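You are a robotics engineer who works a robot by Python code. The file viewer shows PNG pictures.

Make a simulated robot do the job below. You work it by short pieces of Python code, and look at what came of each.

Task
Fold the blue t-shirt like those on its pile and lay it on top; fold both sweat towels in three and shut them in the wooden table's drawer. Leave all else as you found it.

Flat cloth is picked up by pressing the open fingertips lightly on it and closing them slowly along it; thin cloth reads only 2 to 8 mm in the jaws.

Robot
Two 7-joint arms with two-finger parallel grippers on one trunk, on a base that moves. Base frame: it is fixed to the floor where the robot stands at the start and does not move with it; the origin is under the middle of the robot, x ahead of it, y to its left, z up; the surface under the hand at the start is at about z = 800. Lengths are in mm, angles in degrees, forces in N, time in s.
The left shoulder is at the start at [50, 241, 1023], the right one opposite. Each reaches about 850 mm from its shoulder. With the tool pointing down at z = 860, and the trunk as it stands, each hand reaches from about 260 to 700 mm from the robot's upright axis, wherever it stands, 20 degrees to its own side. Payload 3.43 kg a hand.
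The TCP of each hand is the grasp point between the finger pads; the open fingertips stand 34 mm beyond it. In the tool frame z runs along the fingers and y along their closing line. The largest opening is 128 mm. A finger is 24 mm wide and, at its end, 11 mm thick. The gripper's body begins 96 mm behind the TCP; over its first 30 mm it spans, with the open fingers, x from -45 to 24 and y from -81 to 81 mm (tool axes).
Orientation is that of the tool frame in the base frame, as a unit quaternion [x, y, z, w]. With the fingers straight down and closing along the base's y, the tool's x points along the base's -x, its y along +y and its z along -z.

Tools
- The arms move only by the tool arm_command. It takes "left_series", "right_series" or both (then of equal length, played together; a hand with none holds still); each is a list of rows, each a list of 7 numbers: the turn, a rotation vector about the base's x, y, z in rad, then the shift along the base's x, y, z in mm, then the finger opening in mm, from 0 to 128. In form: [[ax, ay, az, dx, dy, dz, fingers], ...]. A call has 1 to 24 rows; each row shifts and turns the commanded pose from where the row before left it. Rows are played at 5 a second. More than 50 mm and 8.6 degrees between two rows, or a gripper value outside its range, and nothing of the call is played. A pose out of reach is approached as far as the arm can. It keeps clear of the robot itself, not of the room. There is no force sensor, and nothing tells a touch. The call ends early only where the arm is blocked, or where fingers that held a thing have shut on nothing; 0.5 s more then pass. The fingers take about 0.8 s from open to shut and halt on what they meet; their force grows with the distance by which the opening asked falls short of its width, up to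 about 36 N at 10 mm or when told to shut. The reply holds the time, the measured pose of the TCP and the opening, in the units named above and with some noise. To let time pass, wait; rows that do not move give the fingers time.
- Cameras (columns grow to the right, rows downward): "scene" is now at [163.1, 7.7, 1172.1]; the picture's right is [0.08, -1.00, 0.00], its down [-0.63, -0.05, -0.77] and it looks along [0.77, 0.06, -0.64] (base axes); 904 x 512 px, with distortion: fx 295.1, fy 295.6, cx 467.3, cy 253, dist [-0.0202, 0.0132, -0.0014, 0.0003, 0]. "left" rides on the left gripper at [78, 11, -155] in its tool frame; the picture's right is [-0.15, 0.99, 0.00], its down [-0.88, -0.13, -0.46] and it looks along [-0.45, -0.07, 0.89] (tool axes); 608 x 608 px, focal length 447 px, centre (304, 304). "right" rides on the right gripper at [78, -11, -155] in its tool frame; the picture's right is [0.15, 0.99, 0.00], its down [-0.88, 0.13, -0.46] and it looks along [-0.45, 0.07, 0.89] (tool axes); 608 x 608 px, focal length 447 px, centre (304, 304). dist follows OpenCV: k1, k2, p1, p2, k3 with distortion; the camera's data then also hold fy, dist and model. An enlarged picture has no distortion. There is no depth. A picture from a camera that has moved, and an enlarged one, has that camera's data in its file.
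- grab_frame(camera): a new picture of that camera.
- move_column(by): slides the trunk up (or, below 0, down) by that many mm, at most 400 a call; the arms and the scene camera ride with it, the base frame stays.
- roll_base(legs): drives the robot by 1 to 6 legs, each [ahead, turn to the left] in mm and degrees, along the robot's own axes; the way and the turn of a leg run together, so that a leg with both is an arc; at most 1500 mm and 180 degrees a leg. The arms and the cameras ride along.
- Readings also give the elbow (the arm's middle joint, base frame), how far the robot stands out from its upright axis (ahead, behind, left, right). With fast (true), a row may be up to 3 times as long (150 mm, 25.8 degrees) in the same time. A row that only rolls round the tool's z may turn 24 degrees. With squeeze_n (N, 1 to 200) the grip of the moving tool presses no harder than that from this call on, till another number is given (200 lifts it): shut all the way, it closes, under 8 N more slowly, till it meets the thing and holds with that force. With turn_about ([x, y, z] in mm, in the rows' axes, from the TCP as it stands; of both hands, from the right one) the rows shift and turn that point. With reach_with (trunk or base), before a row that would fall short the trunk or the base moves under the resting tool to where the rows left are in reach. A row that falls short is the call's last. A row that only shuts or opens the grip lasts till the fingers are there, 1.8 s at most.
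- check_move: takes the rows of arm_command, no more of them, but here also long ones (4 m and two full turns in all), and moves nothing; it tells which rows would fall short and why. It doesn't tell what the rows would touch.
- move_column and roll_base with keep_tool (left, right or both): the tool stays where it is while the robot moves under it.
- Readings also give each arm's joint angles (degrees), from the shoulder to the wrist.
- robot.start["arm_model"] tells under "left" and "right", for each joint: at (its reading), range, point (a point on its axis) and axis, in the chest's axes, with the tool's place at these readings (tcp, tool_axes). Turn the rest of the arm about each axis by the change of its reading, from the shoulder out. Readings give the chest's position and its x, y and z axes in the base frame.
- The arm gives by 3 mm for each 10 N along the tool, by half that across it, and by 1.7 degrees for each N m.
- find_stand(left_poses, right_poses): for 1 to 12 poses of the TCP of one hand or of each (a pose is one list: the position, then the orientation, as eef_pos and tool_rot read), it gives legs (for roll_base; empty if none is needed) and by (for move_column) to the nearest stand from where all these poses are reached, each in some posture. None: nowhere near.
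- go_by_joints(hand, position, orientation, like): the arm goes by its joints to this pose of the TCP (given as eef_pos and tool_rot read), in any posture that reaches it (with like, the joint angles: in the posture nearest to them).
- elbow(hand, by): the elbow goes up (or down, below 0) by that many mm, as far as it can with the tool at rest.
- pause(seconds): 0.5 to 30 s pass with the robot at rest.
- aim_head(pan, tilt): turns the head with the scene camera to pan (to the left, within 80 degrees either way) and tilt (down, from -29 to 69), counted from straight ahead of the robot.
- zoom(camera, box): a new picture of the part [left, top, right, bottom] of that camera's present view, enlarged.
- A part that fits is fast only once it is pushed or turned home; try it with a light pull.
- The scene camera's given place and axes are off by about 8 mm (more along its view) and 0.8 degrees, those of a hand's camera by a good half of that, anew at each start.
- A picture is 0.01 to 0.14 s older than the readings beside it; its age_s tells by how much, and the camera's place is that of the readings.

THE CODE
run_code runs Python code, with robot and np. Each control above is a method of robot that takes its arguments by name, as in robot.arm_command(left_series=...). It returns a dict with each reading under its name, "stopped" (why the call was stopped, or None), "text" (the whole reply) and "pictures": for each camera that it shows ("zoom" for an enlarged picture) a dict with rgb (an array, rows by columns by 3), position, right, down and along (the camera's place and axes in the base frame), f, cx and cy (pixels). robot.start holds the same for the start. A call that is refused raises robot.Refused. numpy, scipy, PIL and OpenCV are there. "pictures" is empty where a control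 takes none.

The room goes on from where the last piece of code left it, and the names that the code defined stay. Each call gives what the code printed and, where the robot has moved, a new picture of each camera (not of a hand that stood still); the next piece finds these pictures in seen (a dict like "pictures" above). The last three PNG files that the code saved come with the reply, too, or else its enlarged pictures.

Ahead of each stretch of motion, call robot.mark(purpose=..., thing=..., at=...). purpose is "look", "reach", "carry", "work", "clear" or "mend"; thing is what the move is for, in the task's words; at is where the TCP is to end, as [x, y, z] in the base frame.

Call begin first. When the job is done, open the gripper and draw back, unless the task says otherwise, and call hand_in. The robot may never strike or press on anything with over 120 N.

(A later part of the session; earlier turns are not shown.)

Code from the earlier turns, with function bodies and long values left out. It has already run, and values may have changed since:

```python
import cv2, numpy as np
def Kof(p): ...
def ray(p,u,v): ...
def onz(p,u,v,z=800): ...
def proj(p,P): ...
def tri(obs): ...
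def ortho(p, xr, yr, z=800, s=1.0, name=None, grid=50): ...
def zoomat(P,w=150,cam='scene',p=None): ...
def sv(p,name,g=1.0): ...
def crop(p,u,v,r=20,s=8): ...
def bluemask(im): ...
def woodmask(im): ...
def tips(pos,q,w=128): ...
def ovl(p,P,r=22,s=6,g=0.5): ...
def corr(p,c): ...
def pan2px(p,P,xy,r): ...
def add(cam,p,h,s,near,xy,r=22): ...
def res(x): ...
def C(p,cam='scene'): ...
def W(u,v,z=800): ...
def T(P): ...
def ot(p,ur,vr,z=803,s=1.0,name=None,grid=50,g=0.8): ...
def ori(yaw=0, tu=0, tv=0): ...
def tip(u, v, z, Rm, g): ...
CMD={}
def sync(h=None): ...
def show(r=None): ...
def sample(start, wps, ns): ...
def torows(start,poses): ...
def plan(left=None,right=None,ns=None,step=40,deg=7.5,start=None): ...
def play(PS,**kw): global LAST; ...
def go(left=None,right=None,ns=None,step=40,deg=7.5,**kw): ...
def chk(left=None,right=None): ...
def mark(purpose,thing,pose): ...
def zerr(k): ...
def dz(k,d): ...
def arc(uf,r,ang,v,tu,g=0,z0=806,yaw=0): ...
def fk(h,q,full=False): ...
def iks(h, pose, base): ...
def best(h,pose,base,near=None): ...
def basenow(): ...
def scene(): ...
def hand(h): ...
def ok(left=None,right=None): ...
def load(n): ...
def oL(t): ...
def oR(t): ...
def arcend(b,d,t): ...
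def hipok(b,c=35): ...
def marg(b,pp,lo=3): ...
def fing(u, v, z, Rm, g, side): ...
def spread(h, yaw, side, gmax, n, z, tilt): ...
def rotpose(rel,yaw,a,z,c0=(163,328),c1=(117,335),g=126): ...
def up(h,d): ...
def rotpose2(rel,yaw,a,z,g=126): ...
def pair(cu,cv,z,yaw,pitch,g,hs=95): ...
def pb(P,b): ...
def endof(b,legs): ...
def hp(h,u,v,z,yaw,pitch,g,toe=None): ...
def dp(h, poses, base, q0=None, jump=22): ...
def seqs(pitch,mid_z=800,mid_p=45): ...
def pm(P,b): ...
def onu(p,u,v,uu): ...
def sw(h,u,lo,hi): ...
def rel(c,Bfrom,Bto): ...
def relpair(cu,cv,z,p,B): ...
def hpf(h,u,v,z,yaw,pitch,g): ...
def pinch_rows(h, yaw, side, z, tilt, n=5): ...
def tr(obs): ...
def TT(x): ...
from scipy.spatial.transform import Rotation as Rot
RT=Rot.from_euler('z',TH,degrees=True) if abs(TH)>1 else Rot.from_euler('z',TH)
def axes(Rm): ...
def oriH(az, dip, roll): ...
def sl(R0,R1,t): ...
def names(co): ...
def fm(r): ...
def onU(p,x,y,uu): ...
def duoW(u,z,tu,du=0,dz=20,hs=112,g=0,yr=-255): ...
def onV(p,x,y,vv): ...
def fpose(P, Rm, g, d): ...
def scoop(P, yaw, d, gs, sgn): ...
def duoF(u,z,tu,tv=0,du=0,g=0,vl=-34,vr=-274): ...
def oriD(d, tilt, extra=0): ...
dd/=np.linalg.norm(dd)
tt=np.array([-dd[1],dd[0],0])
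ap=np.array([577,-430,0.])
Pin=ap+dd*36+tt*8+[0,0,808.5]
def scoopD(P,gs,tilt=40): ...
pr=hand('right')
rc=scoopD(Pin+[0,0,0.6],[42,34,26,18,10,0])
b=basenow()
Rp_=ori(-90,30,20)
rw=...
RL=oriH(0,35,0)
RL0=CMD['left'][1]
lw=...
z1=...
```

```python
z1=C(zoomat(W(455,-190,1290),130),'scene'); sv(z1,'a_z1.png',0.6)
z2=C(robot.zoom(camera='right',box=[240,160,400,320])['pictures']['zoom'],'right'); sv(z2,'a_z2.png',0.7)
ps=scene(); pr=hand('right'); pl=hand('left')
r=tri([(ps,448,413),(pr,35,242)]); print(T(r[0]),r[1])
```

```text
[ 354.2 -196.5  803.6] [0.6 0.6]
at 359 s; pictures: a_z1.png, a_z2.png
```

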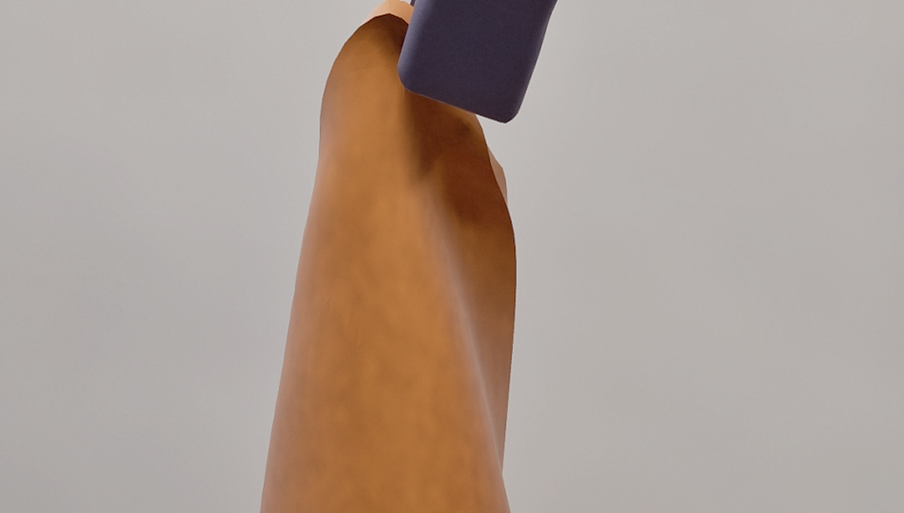

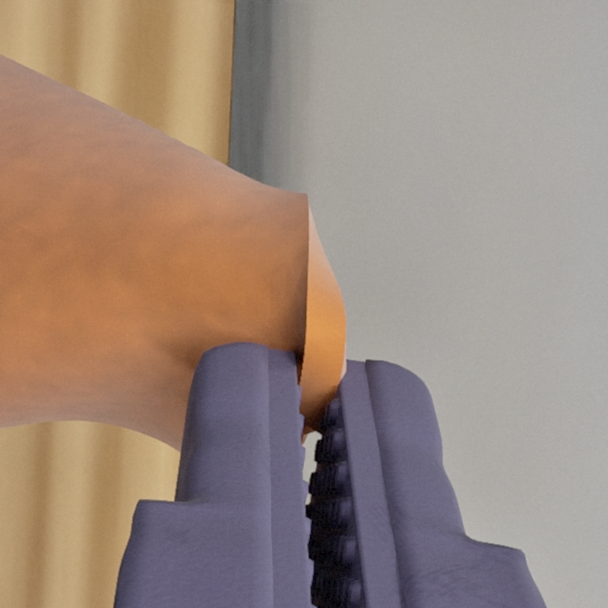

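```python
b=basenow()
rw=[tip(435,-215,1378,ori(-65,30,20),0),tip(410,-235,1380,ori(-15,28,20),0),tip(400,-240,1370,ori(10,28,20),0),tip(400,-240,1325,ori(10,28,20),0)]
lw=[tip(350,-40,1100,oriH(-20,34,0),50),tip(365,-35,1110,oriH(-50,32,0),50),tip(372,-35,1115,oriH(-68,30,0),50),tip(375,-40,1115,oriH(-72,30,0),50)]
for p_,q_ in zip(rw,lw): print(fm(best('right',p_,b)),fm(best('left',q_,b)))
if ok(left=lw,right=rw):
    mark('work','orange sweat towel',rw[-1])
    go(left=lw,right=rw,ns=[4,7,4,4])
    robot.pause(seconds=1.5)
    ps=scene(); z1=C(zoomat(W(400,-210,1160),330),'scene'); sv(z1,'a_z1.png',0.7)
```

```text
(29, [135, 6, -95, 42, -63, 86, -73], 584) (5, [32, 15, -5, 139, -151, 109, 10], 253)
(30, [140, 10, -104, 49, -52, 84, -123], 572) (26, [34, 38, -1, 118, -105, 86, -12], 348)
(29, [138, 15, -97, 56, -59, 85, -143], 557) (44, [51, 58, -30, 100, -70, 69, -38], 424)
(34, [134, 20, -96, 68, -64, 80, -138], 527) (49, [63, 61, -47, 95, -60, 66, -46], 441)
left tip [ 375.4  -40.1 1114.4] err [ 0.4 -0.1 -0.6] rot err 0.1 w 48.5 j [97, 67, -93, 95, -39, 53, -59] elb [  31.  309. 1230.]
right tip [ 401.5 -240.  1324.1] err [ 1.4  0.  -1. ] rot err 0.2 w 3.0 j [120, 18, -70, 68, -85, 94, -134] elb [ 144. -530. 1367.]
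t 363.2 base [-162.  -207.8 1213.2] hdg -0.3 stands [580.0, 280.0, 580.0, 390.0] stopped None
at 366 s; pictures: scene, right, left, a_z1.png
```

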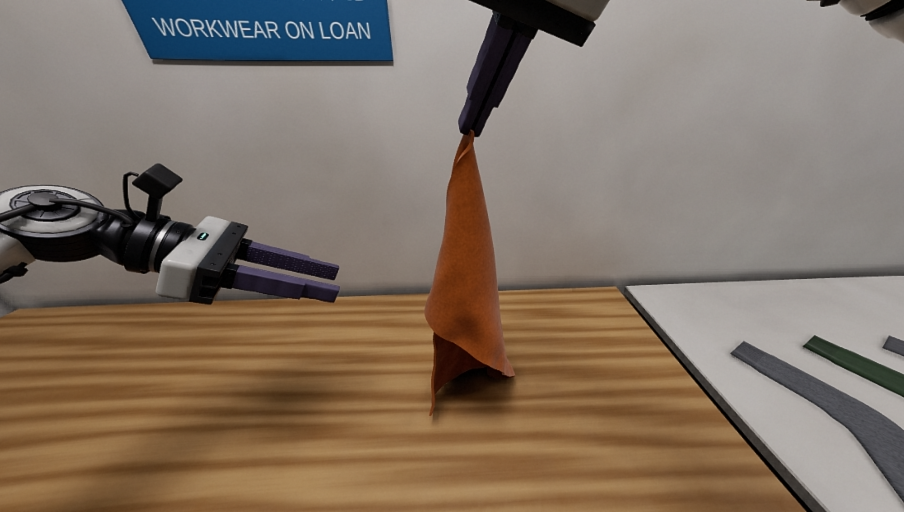

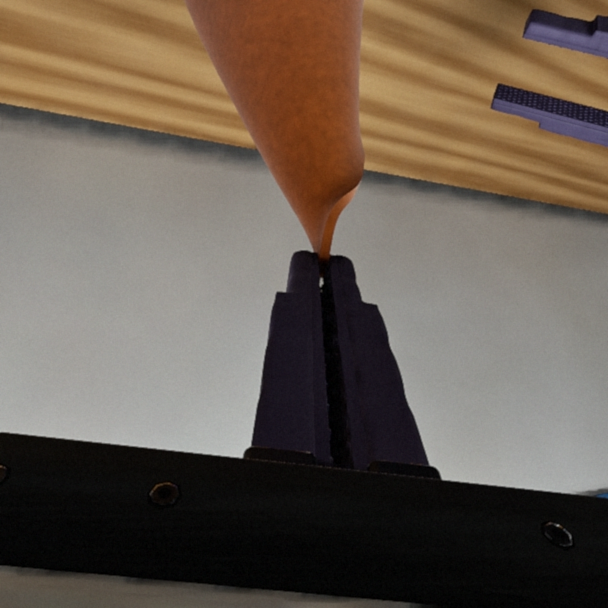

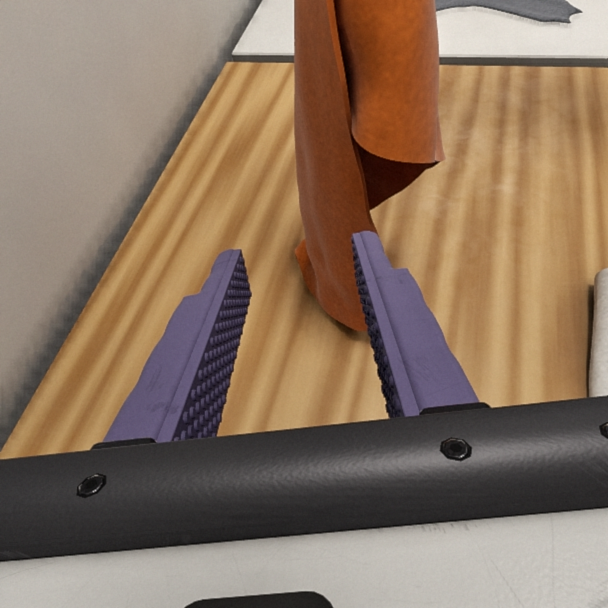

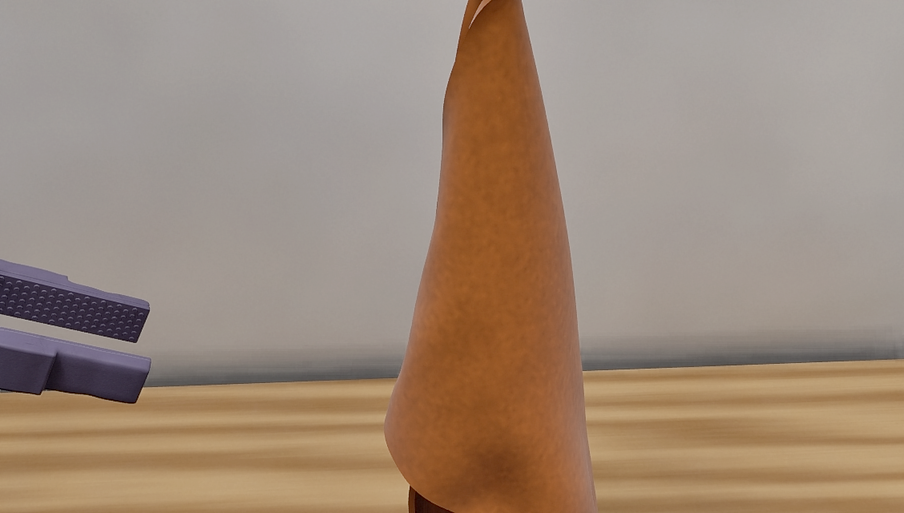

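```python
z1=C(robot.zoom(camera='left',box=[260,0,480,220])['pictures']['zoom'],'left'); sv(z1,'a_z1.png',0.55)
z2=C(zoomat(W(400,-230,930),220),'scene'); sv(z2,'a_z2.png',0.55)
z3=C(zoomat(W(400,-235,1280),120),'scene'); sv(z3,'a_z3.png',0.6)
ps=scene(); pl=hand('left'); pr=hand('right')
```

```text
at 366 s; pictures: a_z1.png, a_z2.png, a_z3.png
```

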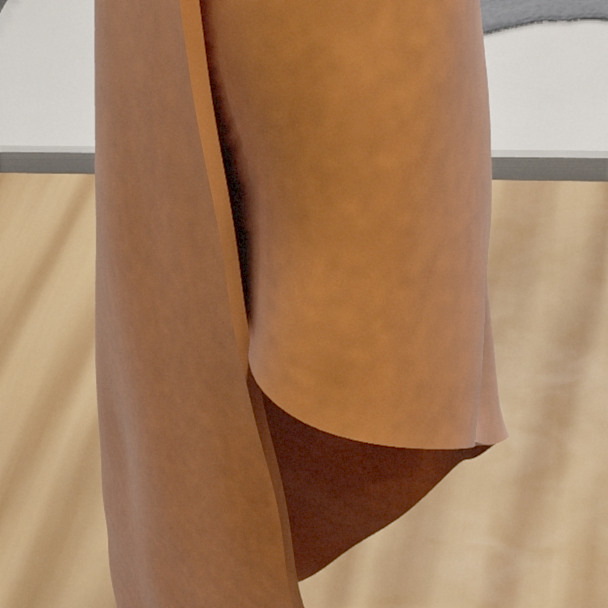

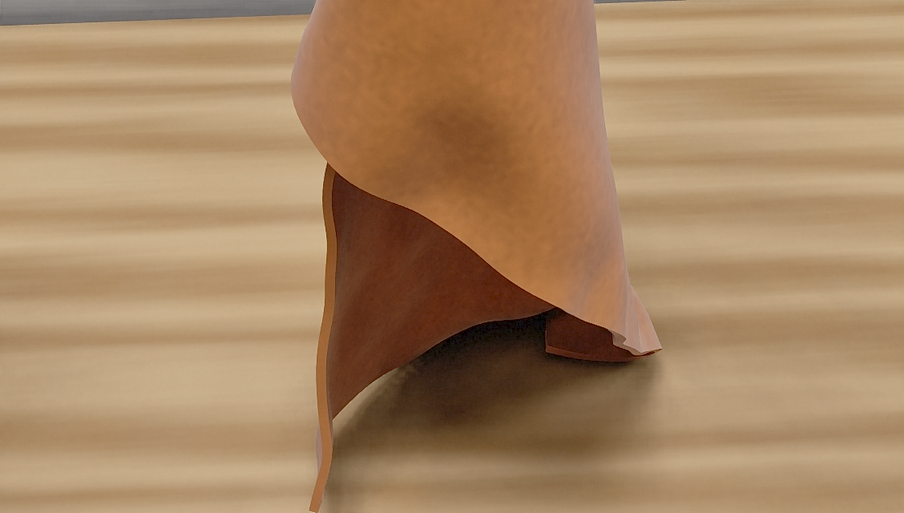

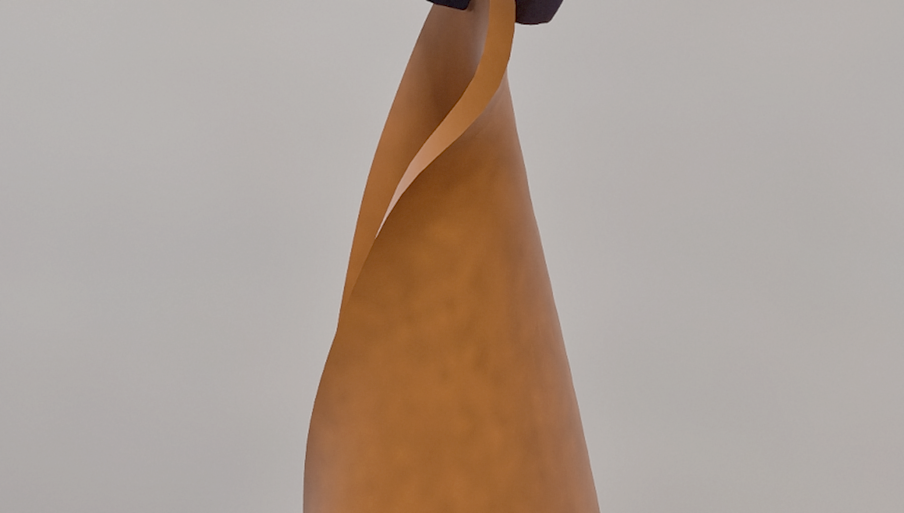

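```python
r=tri([(ps,431,416),(pl,368,335)]); print('C?',T(r[0]),r[1])
for zz in (803,830,850): print(zz,T(onz(ps,431,416,zz)),T(onz(ps,514,376,zz)))
print(T(onz(pl,300,243,803)))
rw=[tip(415,-243,1270,ori(10,28,18),0),tip(470,-255,1185,ori(5,30,15),0)]
lw=[tip(340,-10,1060,sl(CMD['left'][1],ori(90,0,-15),0.5),50),tip(300,0,1000,ori(90,0,-15),50)]
if ok(left=lw,right=rw):
    mark('mend','orange sweat towel',rw[-1])
    go(left=lw,right=rw,ns=[6,6])
    ps=scene(); z1=C(zoomat(W(380,-230,860),220),'scene'); sv(z1,'a_z1.png',0.6)
```

```text
C? [ 361.4 -167.2  800.1] [9.9 9.9]
803 [ 350.3 -162.1  803. ] [ 432.7 -344.6  803. ]
830 [ 333.9 -164.6  830. ] [ 412.4 -338.5  830. ]
850 [ 321.8 -166.5  850. ] [ 397.4 -334.1  850. ]
[ 483.9 -299.2  803. ]
left tip [300.2   0.4 999.3] err [ 0.2  0.5 -0.7] rot err 0.2 w 48.5 j [108, 54, -106, 102, -69, 76, -46] elb [  78.  273. 1270.]
right tip [ 470.6 -254.6 1184.3] err [ 0.7  0.4 -0.6] rot err 0.1 w 3.0 j [106, 21, -78, 75, -96, 81, -130] elb [ 168. -545. 1301.]
t 368.7 base [-162.2 -207.5 1213.8] hdg -0.3 stands [640.0, 280.0, 550.0, 400.0] stopped None
at 369 s; pictures: scene, right, left, a_z1.png
```

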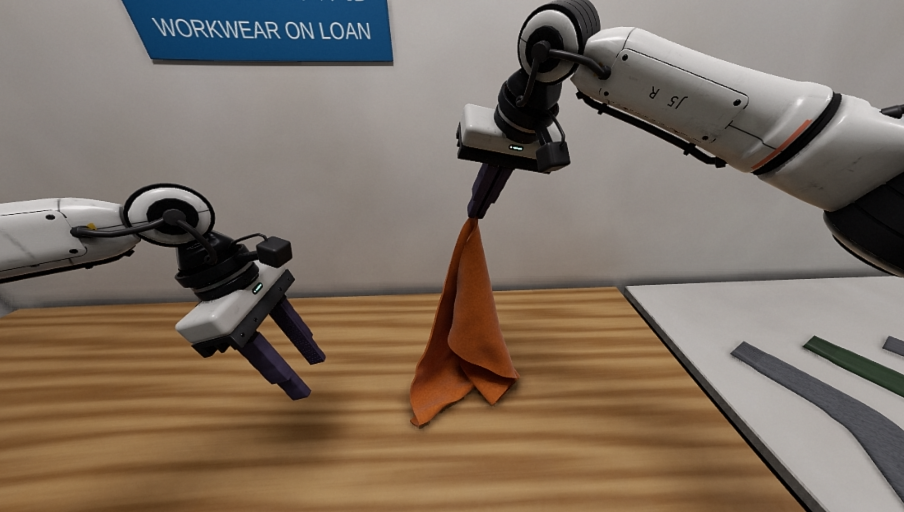

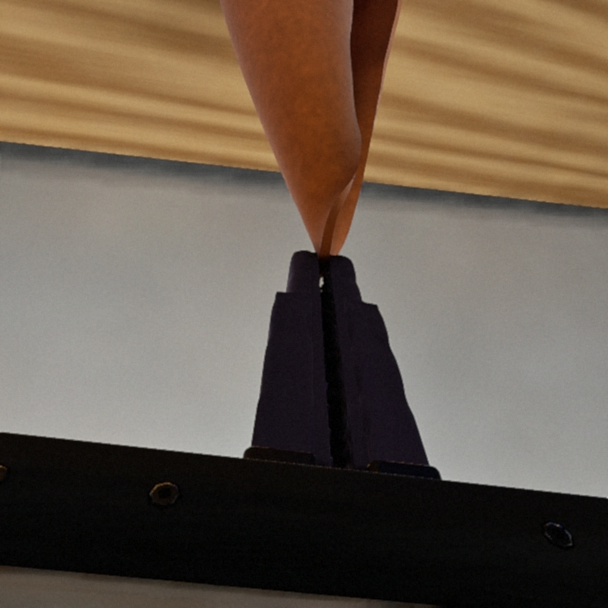

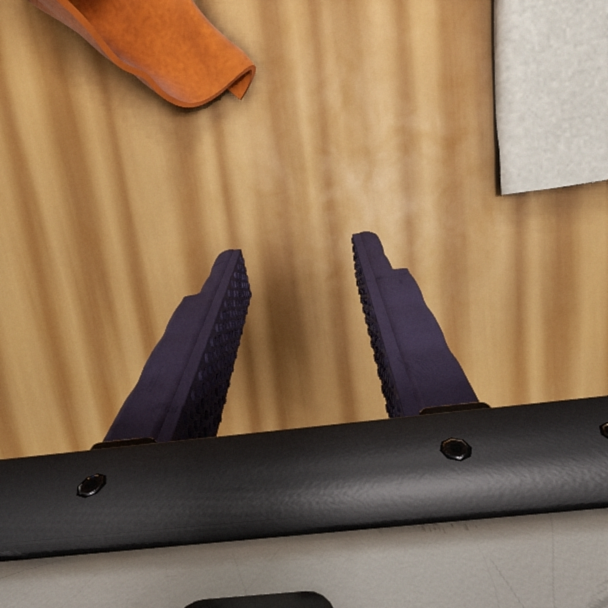

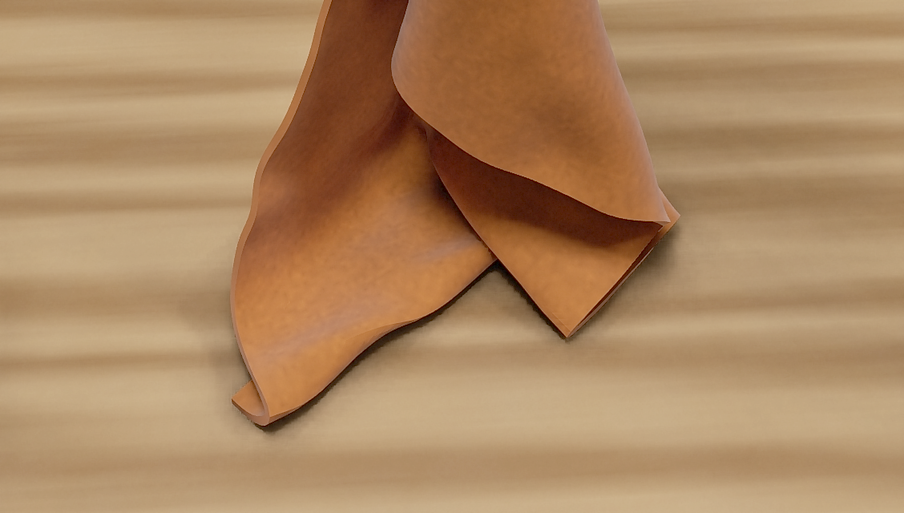

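```python
z1=C(zoomat(W(400,-320,810),100),'scene'); sv(z1,'a_z1.png',0.55)
z2=C(robot.zoom(camera='left',box=[100,0,280,180])['pictures']['zoom'],'left'); sv(z2,'a_z2.png',0.7)
z3=C(zoomat(W(380,-240,810),190),'scene')
ot(z3,(280,520),(-400,-80),805,2.8,'a_top.png',grid=20,g=0.6)
```

```text
at 372 s; pictures: a_z1.png, a_z2.png, a_top.png
```

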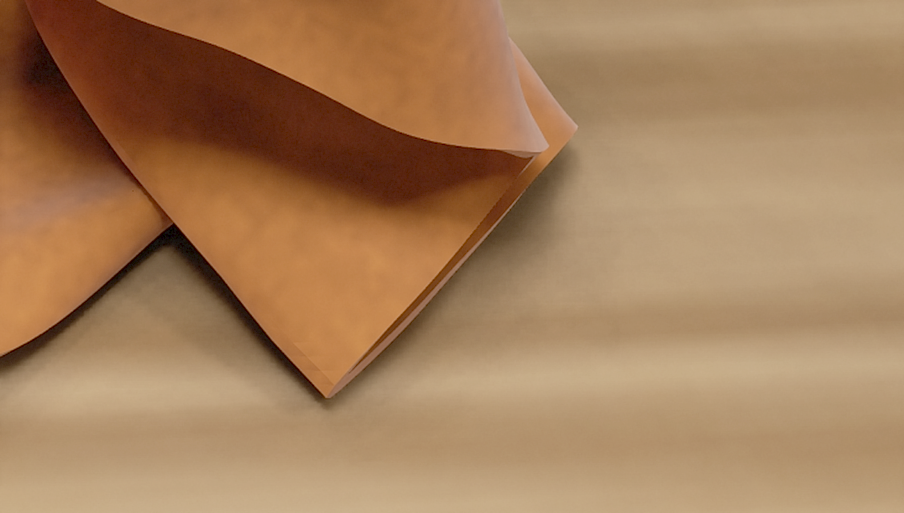

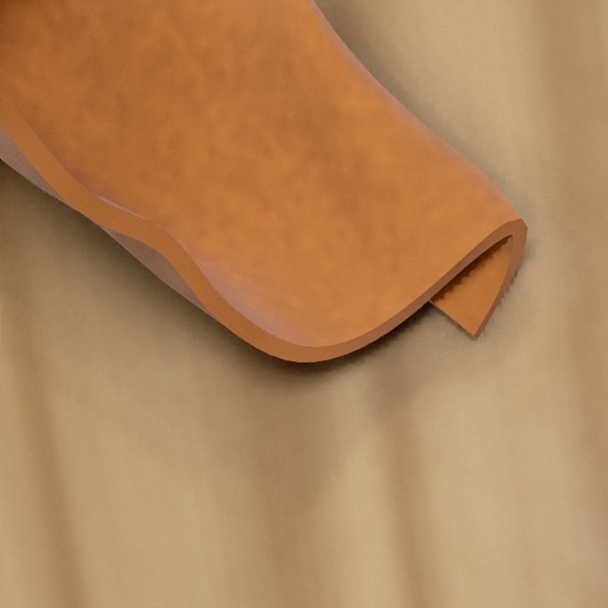

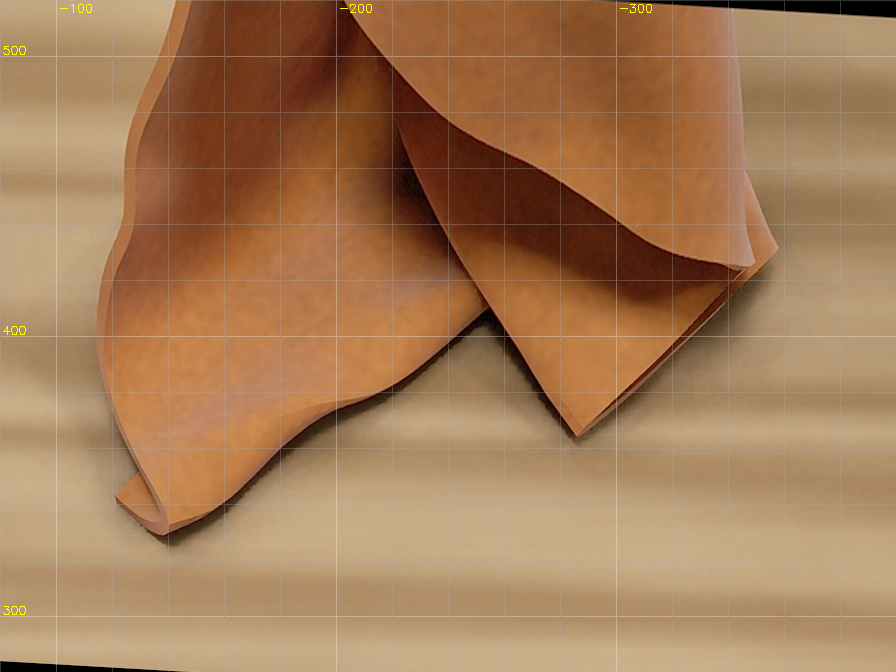

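```python
z1=C(zoomat(W(380,-230,860),220),'scene')
def match(pa,a_,pb,poly):
    poly=np.array(poly,float); bm=None
    for s in np.linspace(0,len(poly)-1,120):
        i=min(int(s),len(poly)-2); q=poly[i]+(s-i)*(poly[i+1]-poly[i])
        r=tri([(pa,*a_),(pb,*q)])
        if bm is None or r[1].max()<bm[0]: bm=(round(float(r[1].max()),1),T(r[0]))
    return bm
poly=[(267,420),(252,375),(237,335),(233,295),(240,250),(253,212),(258,175),(280,130),(300,80),(328,0)]
for a_ in ((520,225),(430,297),(305,353),(230,315),(155,232),(80,200),(5,140)):
    print(a_,match(z2,a_,z1,poly))
print(T(tri([(z2,476,338),(z1,232,401)])[0]))
```

```text
(520, 225) (0.2, array([ 326.4, -140.2,  813.4]))
(430, 297) (0.0, array([ 352.3, -131. ,  801.2]))
(305, 353) (0.0, array([ 382. , -119.3,  815.7]))
(230, 315) (0.0, array([ 390.6, -123. ,  842.3]))
(155, 232) (0.3, array([ 393.8, -132.3,  871.7]))
(80, 200) (0.1, array([ 402.5, -135.3,  886.8]))
(5, 140) (0.1, array([ 409. , -142.4,  900.2]))
[ 343.  -120.5  801.4]
at 372 s; pictures: 579_zoom.png
```

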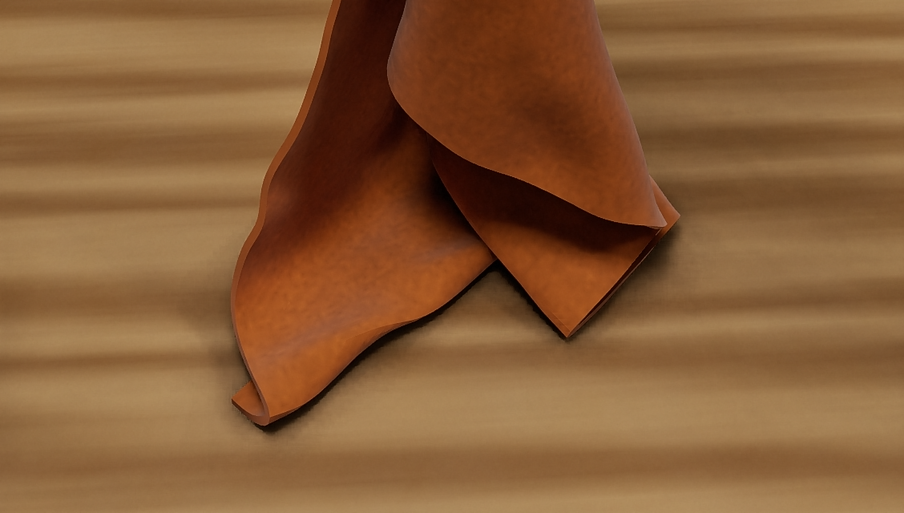

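```python
RG_=oriH(-55,36,0)
zt_=RT.inv().apply(RG_.apply([0,0,1]))
Gp=np.array([409,-154,853.])
lw=[tip(*(Gp-zt_*85+[0,0,15]),RG_,50),tip(*(Gp-zt_*40),RG_,50)]
b=basenow(); print(fm(best('left',lw[-1],b)))
if ok(left=lw+[tip(*Gp,RG_,50)]):
    mark('reach','orange sweat towel',tip(*Gp,RG_,50))
    go(left=lw)
```

```text
(42, [18, 25, -19, 102, -121, 63, -34], 417)
left tip [ 390.6 -127.3  876.5] err [0.1 0.1 0. ] rot err 0.2 w 48.5 j [80, 51, -110, 102, -105, 10, 2] elb [  96.  260. 1169.]
right tip [ 470.3 -254.6 1184.6] err [ 0.3  0.4 -0.3] rot err 0.1 w 3.0 j [106, 21, -78, 75, -96, 81, -130] elb [ 168. -546. 1301.]
t 373.9 base [-162.3 -207.6 1213.4] hdg -0.3 stands [640.0, 280.0, 540.0, 400.0] stopped None
at 374 s; pictures: scene, left
```

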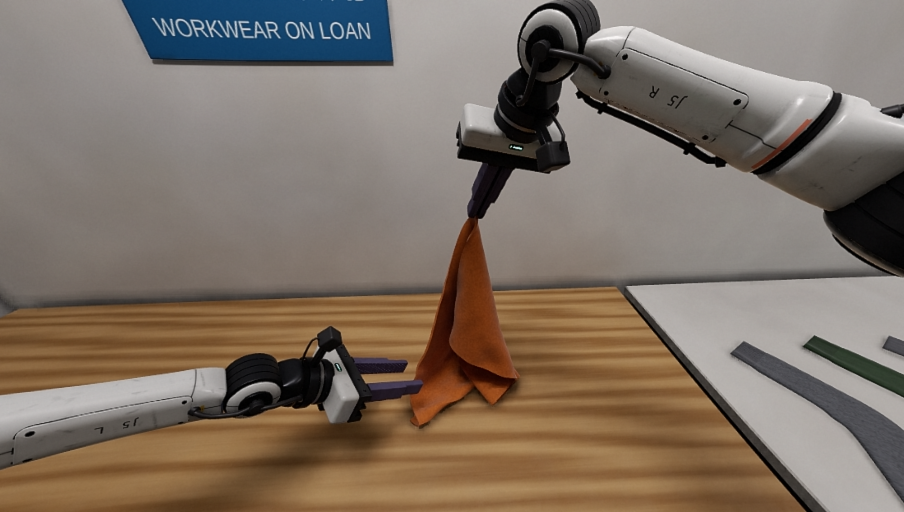

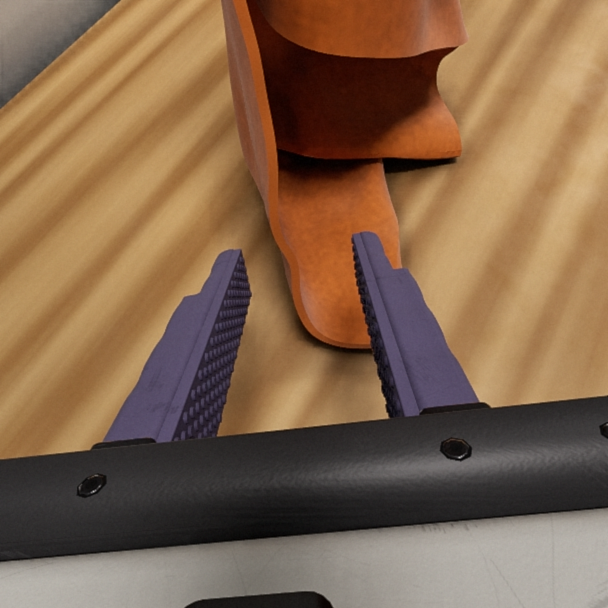

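```python
Gq=Gp+[2,1,0]
if ok(left=[tip(*Gq,RG_,50)]):
    go(left=[tip(*Gq,RG_,44)],ns=[2])
    play({'left':[tip(*Gq,RG_,0)]}); show()
def yawR(az):  # fingers down, camera toward azimuth az
    return az-180
b=basenow()
A0=np.array([300,-150,1120.]); azs=52; e=np.array([np.cos(np.radians(azs)),np.sin(np.radians(azs)),0]); nB=np.array([-e[1],e[0],0])
G0=A0+e*340
print(G0,nB)
for R_ in (oriH(52,45,180),oriH(52,55,180),oriH(60,50,150)):
    print(fm(best('right',tip(*A0,R_,0),b)))
for tu in (20,35,45):
    print(fm(best('left',tip(*G0,ori(52,tu,0),0),b)),fm(best('left',tip(*(G0-nB*170-[0,0,190]),ori(52,tu+10,0),0),b)))
```

```text
left tip [ 411.6 -153.2  853. ] err [ 0.6 -0.2  0. ] rot err 0.3 w 44.6 j [76, 44, -108, 94, -106, 9, 2] elb [ 119.  233. 1151.]
right tip [ 470.6 -254.9 1184.4] err [ 0.6  0.1 -0.5] rot err 0.1 w 3.0 j [106, 21, -78, 75, -96, 81, -130] elb [ 168. -546. 1301.]
t 375.3 base [-162.1 -207.7 1213.4] hdg -0.3 stands [640.0, 280.0, 510.0, 400.0] stopped None
left tip [ 411.7 -153.   852.9] err [ 0.6 -0.1 -0.1] rot err 0.3 w 3.0 j [76, 44, -109, 94, -106, 9, 2] elb [ 119.  233. 1151.]
right tip [ 470.6 -254.9 1184.4] err [ 0.6  0.1 -0.5] rot err 0.1 w 3.0 j [106, 21, -78, 75, -96, 81, -130] elb [ 168. -546. 1301.]
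t 376.4 base [-162.1 -207.6 1213.4] hdg -0.3 stands [640.0, 280.0, 510.0, 400.0] stopped None
[ 509.3  117.9 1120. ] [-0.8  0.6  0. ]
(25, [136, 26, -120, 119, -88, 29, -133], 345)
(28, [109, 26, -86, 109, -90, 66, -144], 386)
(17, [144, 19, -130, 111, -47, 24, 154], 377)
(36, [116, 35, -110, 56, -76, 79, -109], 558) None
(46, [112, 50, -100, 81, -96, 69, -94], 490) (45, [84, 22, -99, 49, -117, 41, -84], 571)
(51, [107, 57, -96, 93, -109, 63, -86], 448) (28, [90, 24, -119, 60, -136, 30, -50], 548)
at 377 s; pictures: scene, left
```

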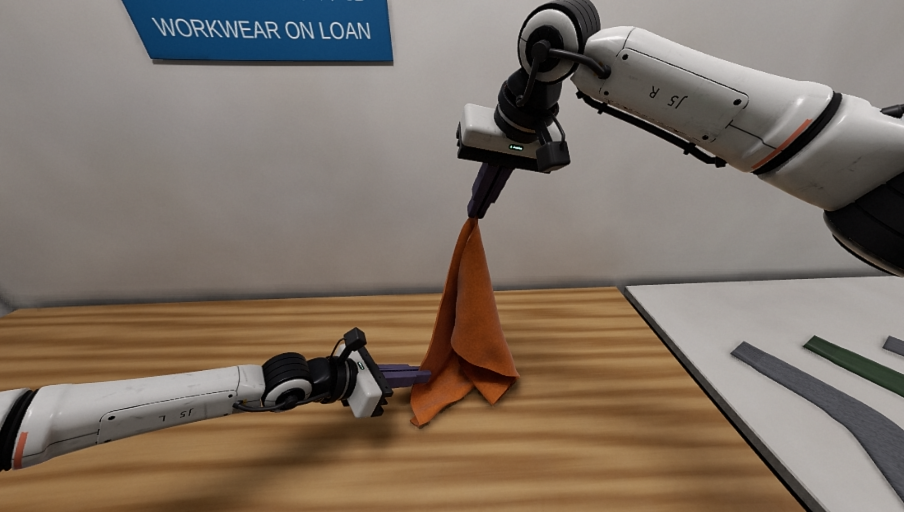

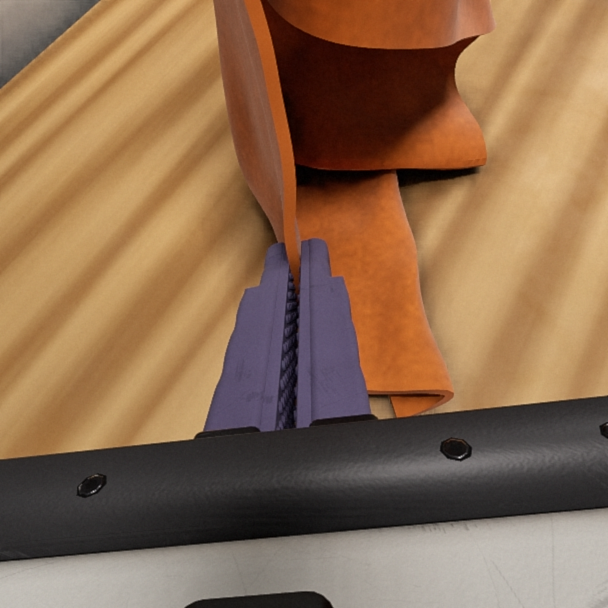

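```python
A0=np.array([315,-165,1130.]); G0=A0+e*328
RA0=oriH(50,52,180); RG0=ori(55,32,-5)
rw=[tip(410,-225,1185,sl(CMD['right'][1],RA0,0.4),0),tip(*A0,RA0,0)]
lw=[tip(440,-30,980,sl(RG_,RG0,0.45),0),tip(*G0,RG0,0)]
if ok(left=lw,right=rw):
    mark('mend','orange sweat towel',lw[-1])
    go(left=lw,right=rw,ns=[6,7])
    robot.pause(seconds=1.0)
    ps=scene(); sv(ps,'a_scene.png',0.8)
```

```text
left tip [ 518.2   94.1 1129.2] err [ 1.2  0.7 -0.8] rot err 0.2 w 3.0 j [114, 45, -103, 73, -86, 68, -96] elb [ 104.  237. 1306.]
right tip [ 315.1 -164.3 1129.8] err [ 0.2  0.6 -0.2] rot err 0.2 w 3.0 j [101, 28, -77, 110, -96, 72, -144] elb [ 162. -580. 1270.]
t 380.3 base [-162.1 -207.4 1213.3] hdg -0.3 stands [690.0, 280.0, 510.0, 430.0] stopped None
at 382 s; pictures: scene, right, left, a_scene.png
```

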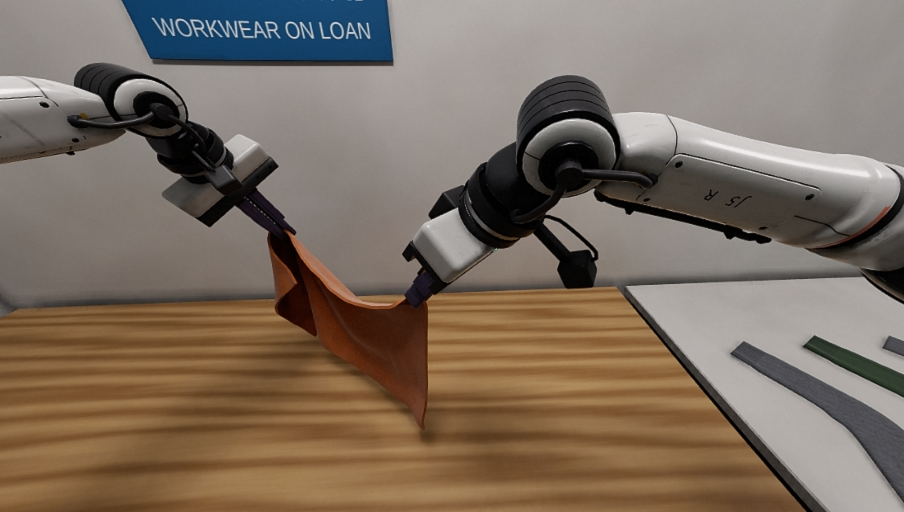

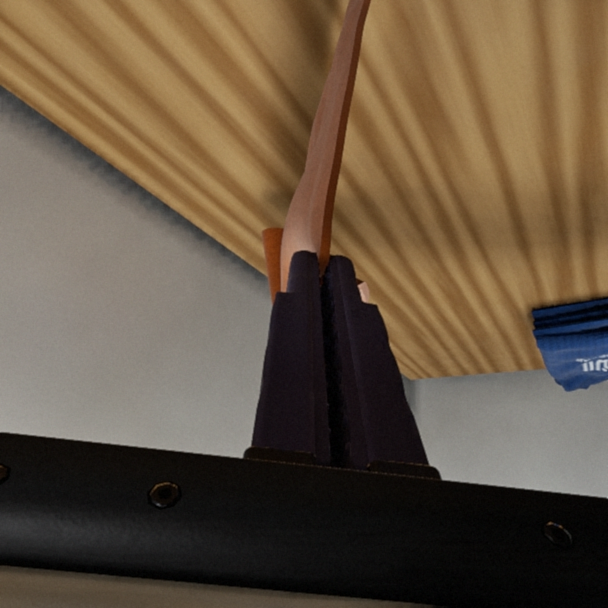

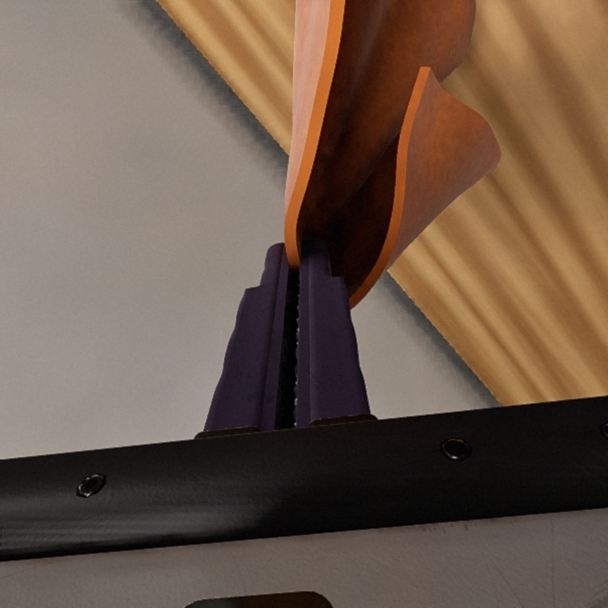

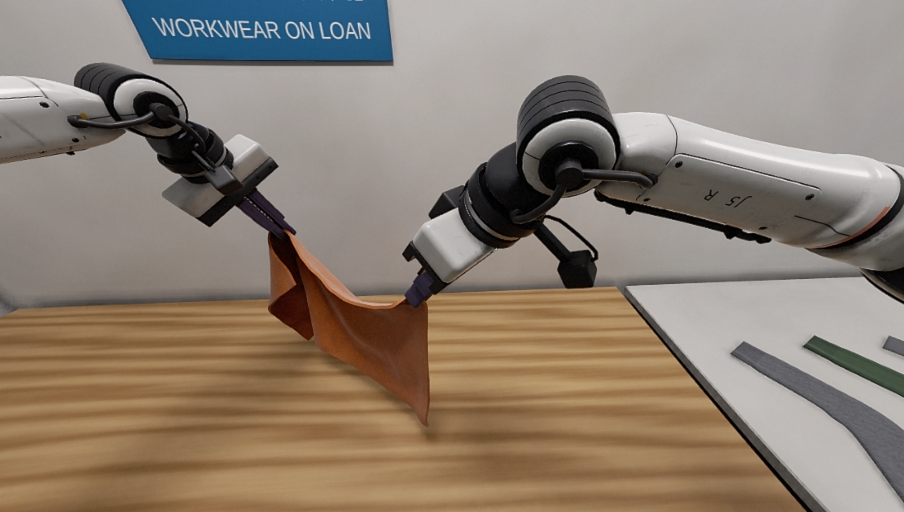

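```python
RA1=ori(-45,22,38)
rw=[tip(326,-175,1095,sl(RA0,RA1,0.1),0),tip(380,-220,1040,sl(RA0,RA1,0.35),0),tip(445,-280,960,sl(RA0,RA1,0.75),0),tip(485,-320,900,RA1,0)]
lw=[tip(528,83,1095,RG0,0),tip(578,38,1040,ori(55,38,-5),0),tip(612,-5,965,ori(60,42,-5),0),tip(620,-30,900,ori(65,45,-8),0)]
b=basenow()
for p_,q_ in zip(rw,lw): print(fm(best('right',p_,b)),fm(best('left',q_,b)))
if ok(left=lw,right=rw):
    mark('mend','orange sweat towel',rw[-1])
    go(left=lw,right=rw,ns=[2,3,4,3])
    ps=scene(); z1=C(zoomat(W(400,-150,810),280),'scene'); sv(z1,'a_z1.png',0.7)
```

```text
(33, [126, 28, -113, 111, -81, 41, -137], 378) (48, [107, 44, -98, 73, -91, 67, -94], 513)
(41, [107, 36, -105, 103, -85, 44, -130], 410) (55, [93, 37, -89, 69, -106, 60, -88], 525)
(54, [75, 40, -77, 87, -90, 52, -118], 471) (51, [88, 29, -96, 61, -113, 46, -76], 545)
(59, [63, 36, -65, 71, -87, 53, -113], 520) (45, [83, 25, -102, 57, -117, 34, -63], 555)
left tip [620.9 -29.7 900.2] err [0.7 0.4 0.1] rot err 0.4 w 3.0 j [87, 24, -110, 57, -113, 30, -60] elb [ 180.  140. 1187.]
right tip [ 485.9 -319.4  899.6] err [ 0.8  0.6 -0.5] rot err 0.2 w 3.0 j [68, 37, -75, 71, -81, 48, -114] elb [ 128. -623. 1121.]
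t 388.5 base [-162.2 -207.6 1210.8] hdg -0.3 stands [790.0, 280.0, 420.0, 480.0] stopped None
at 389 s; pictures: scene, right, left, a_z1.png
```

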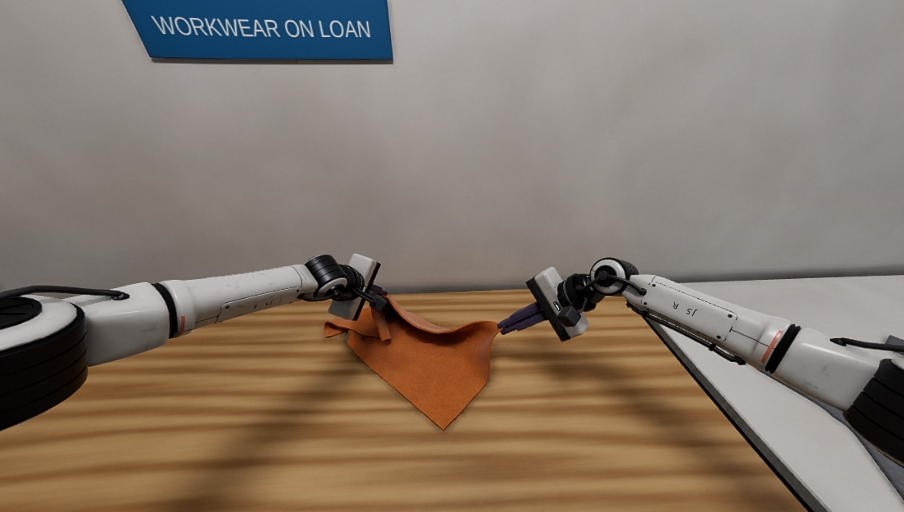

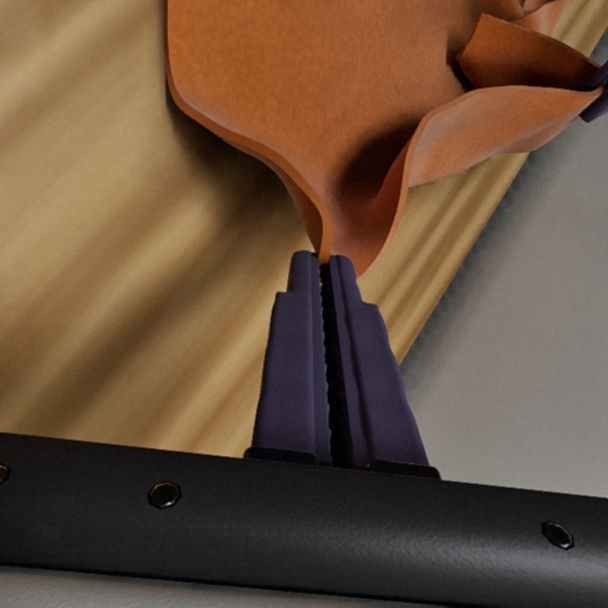

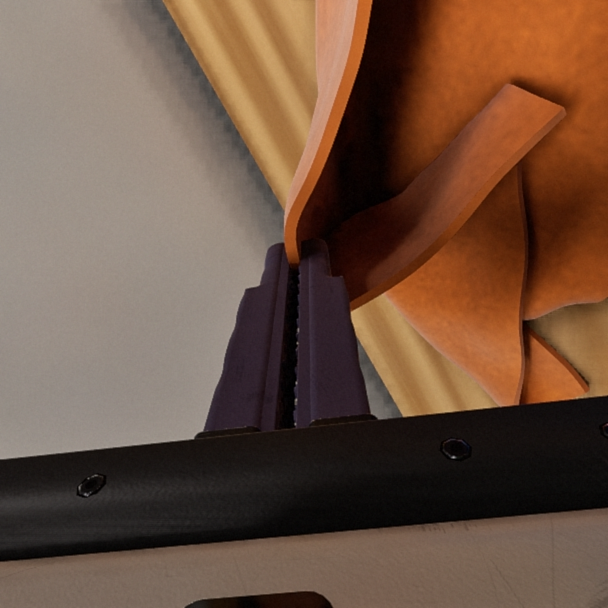

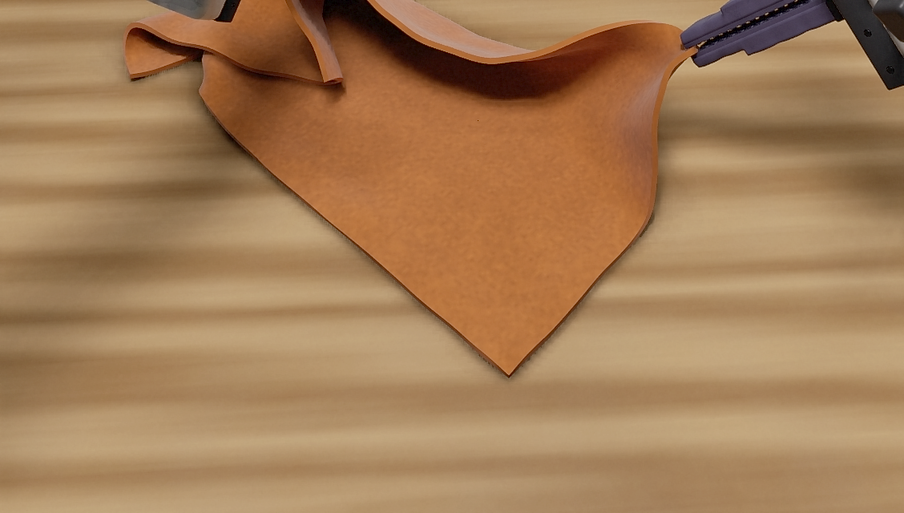

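```python
Bc=T(onz(z1,509,374,805)); S1=T(onz(z1,620,250,805)); L1=T(onz(z1,300,197,805))
print(Bc,S1,L1)
es=(S1-Bc)/np.linalg.norm(S1-Bc); el=(L1-Bc)/np.linalg.norm(L1-Bc); print(es,el,np.degrees(np.arccos(es@el)))
nl=np.array([-es[1],es[0],0]); yawB=np.degrees(np.arctan2(es[1],es[0]))+180; print(yawB,nl)
PinB=Bc+es*19+nl*34; PinB[2]=802.3
def scoopV(P,yaw,d,gs):
    d=np.array(d,float); t=np.array([-d[1],d[0],0.]); out=[]
    for g in gs:
        ex=-min(4.0,np.degrees(np.arctan(2.5/max(g,1))))
        Rm=RT*Rot.from_rotvec(t*np.radians(ex))*RT.inv()*ori(yaw,0,0)
        out.append(fpose(P,Rm,g,d))
    return out
hv=scoopV(PinB+[0,0,45],yawB,nl,[48])[0]
Rl=CMD['left'][1]; zl_=RT.inv().apply(Rl.apply([0,0,1]))
c0=np.array([620,-30,900.])
lw=[tip(*c0,Rl,36),tip(*(c0-zl_*55),Rl,44),tip(450,-85,925,sl(Rl,hv[1],0.55),48),hv]
print(fm(best('left',hv,b)))
if ok(left=lw):
    mark('clear','orange sweat towel',lw[1]); go(left=lw[:2],ns=[3,2])
    mark('reach','orange sweat towel',hv); go(left=lw[2:])
    pl=hand('left'); ot(pl,(260,440),(-280,-100),805,3.5,'a_topl.png',grid=20)
```

```text
[ 319.4 -187.6  805. ] [ 395.8 -259.8  805. ] [449.6 -39.6 805. ]
[ 0.7 -0.7  0. ] [0.7 0.8 0. ] 92.06978422115901
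136.5752724567359 [0.7 0.7 0. ]
(32, [82, 9, -97, 74, -98, 81, 24], 510)
left tip [582.3 -22.8 938. ] err [ 1.   0.4 -0.5] rot err 0.3 w 43.9 j [93, 32, -112, 74, -120, 36, -50] elb [ 162.  181. 1220.]
right tip [ 485.7 -319.6  899.4] err [ 0.6  0.4 -0.7] rot err 0.2 w 3.0 j [68, 37, -75, 71, -81, 48, -114] elb [ 128. -623. 1122.]
t 392.0 base [-162.1 -207.7 1213.4] hdg -0.3 stands [770.0, 280.0, 460.0, 480.0] stopped None
left tip [ 340.4 -193.1  846. ] err [ 0.2  0.1 -0.1] rot err 0.3 w 46.9 j [85, 8, -102, 74, -94, 78, 24] elb [ 198.   56. 1184.]
right tip [ 485.9 -319.6  899.8] err [ 0.7  0.5 -0.2] rot err 0.3 w 3.0 j [68, 37, -75, 71, -81, 48, -114] elb [ 128. -623. 1123.]
t 394.7 base [-162.2 -207.6 1213.7] hdg -0.3 stands [660.0, 280.0, 330.0, 480.0] stopped None
at 395 s; pictures: scene, left, a_topl.png
```

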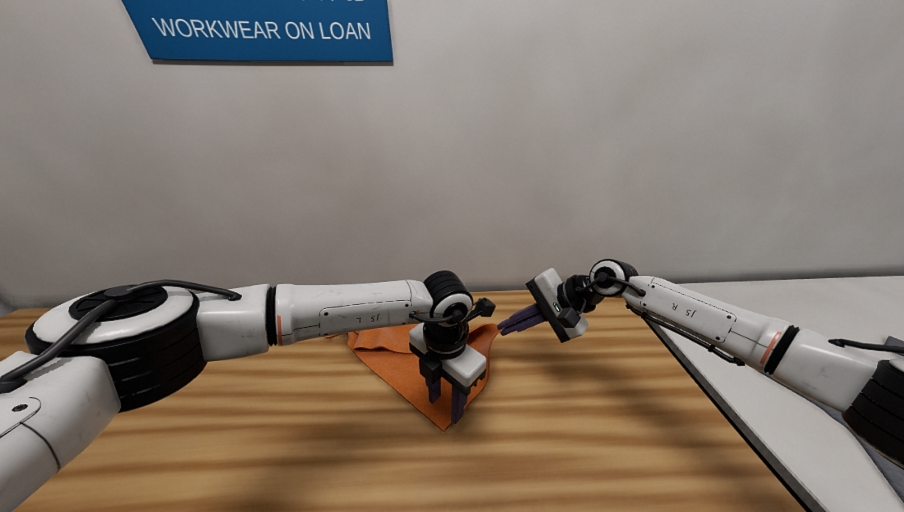

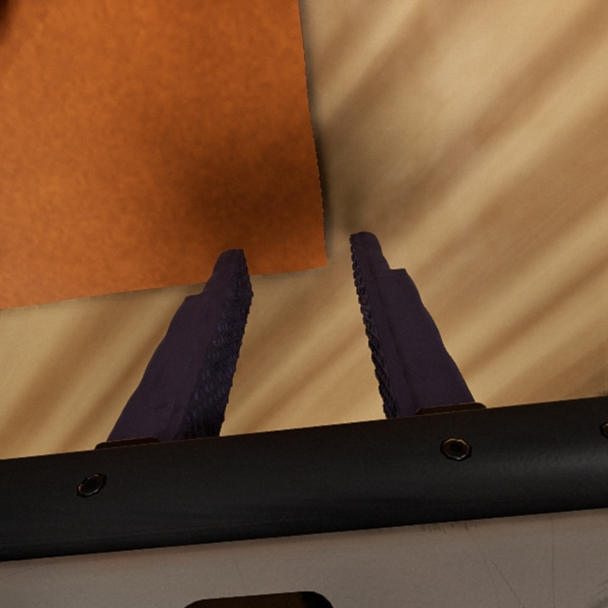

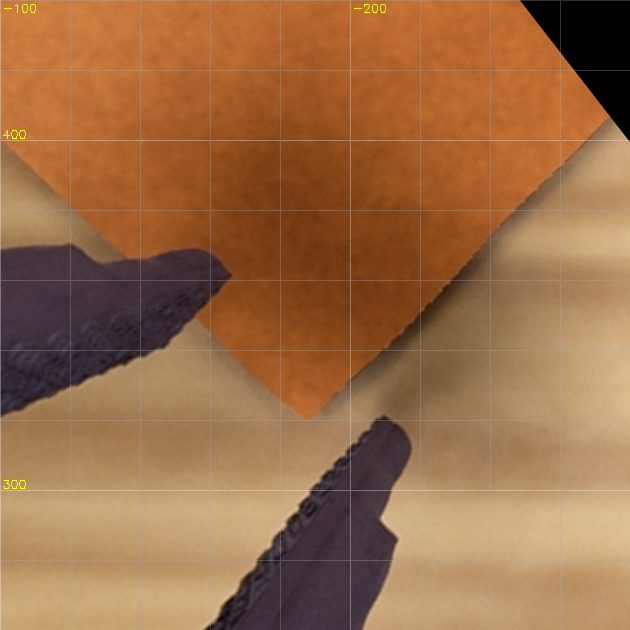

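```python
PinB=np.array([320,-188,0.])+es*19+nl*35; PinB[2]=802.4
h0=scoopV(PinB+[0,0,12],yawB,nl,[48])[0]; s0=scoopV(PinB,yawB,nl,[48])[0]
if ok(left=[h0,s0]):
    mark('reach','orange sweat towel',s0)
    go(left=[h0,s0],ns=[2,2])
    lc=scoopV(PinB,yawB,nl,[40,32,24,16,8,0])
    play({'left':lc+[lc[-1]]}); show()
    z1=C(robot.zoom(camera='left',box=[200,120,400,320])['pictures']['zoom'],'left'); sv(z1,'a_z1.png',0.6)
```

```text
left tip [ 342.2 -193.   802. ] err [ 0.6 -0.   0.8] rot err 0.4 w 46.9 j [81, 7, -104, 70, -97, 74, 23] elb [ 195.   49. 1159.]
right tip [ 485.6 -319.7  900. ] err [0.4 0.3 0. ] rot err 0.3 w 3.0 j [68, 37, -75, 71, -81, 48, -114] elb [ 128. -623. 1123.]
t 395.8 base [-162.7 -207.6 1213.8] hdg -0.3 stands [660.0, 280.0, 330.0, 480.0] stopped None
left tip [ 356.9 -178.2  803.1] err [ 0.3 -1.1  0.8] rot err 0.5 w 4.6 j [81, 8, -104, 69, -97, 74, 20] elb [ 194.   54. 1161.]
right tip [ 485.7 -319.7  899.8] err [ 0.5  0.3 -0.3] rot err 0.2 w 3.0 j [68, 37, -75, 71, -81, 48, -114] elb [ 128. -623. 1123.]
t 397.7 base [-162.4 -207.8 1213.7] hdg -0.3 stands [660.0, 280.0, 330.0, 480.0] stopped None
at 398 s; pictures: scene, left, a_z1.png
```

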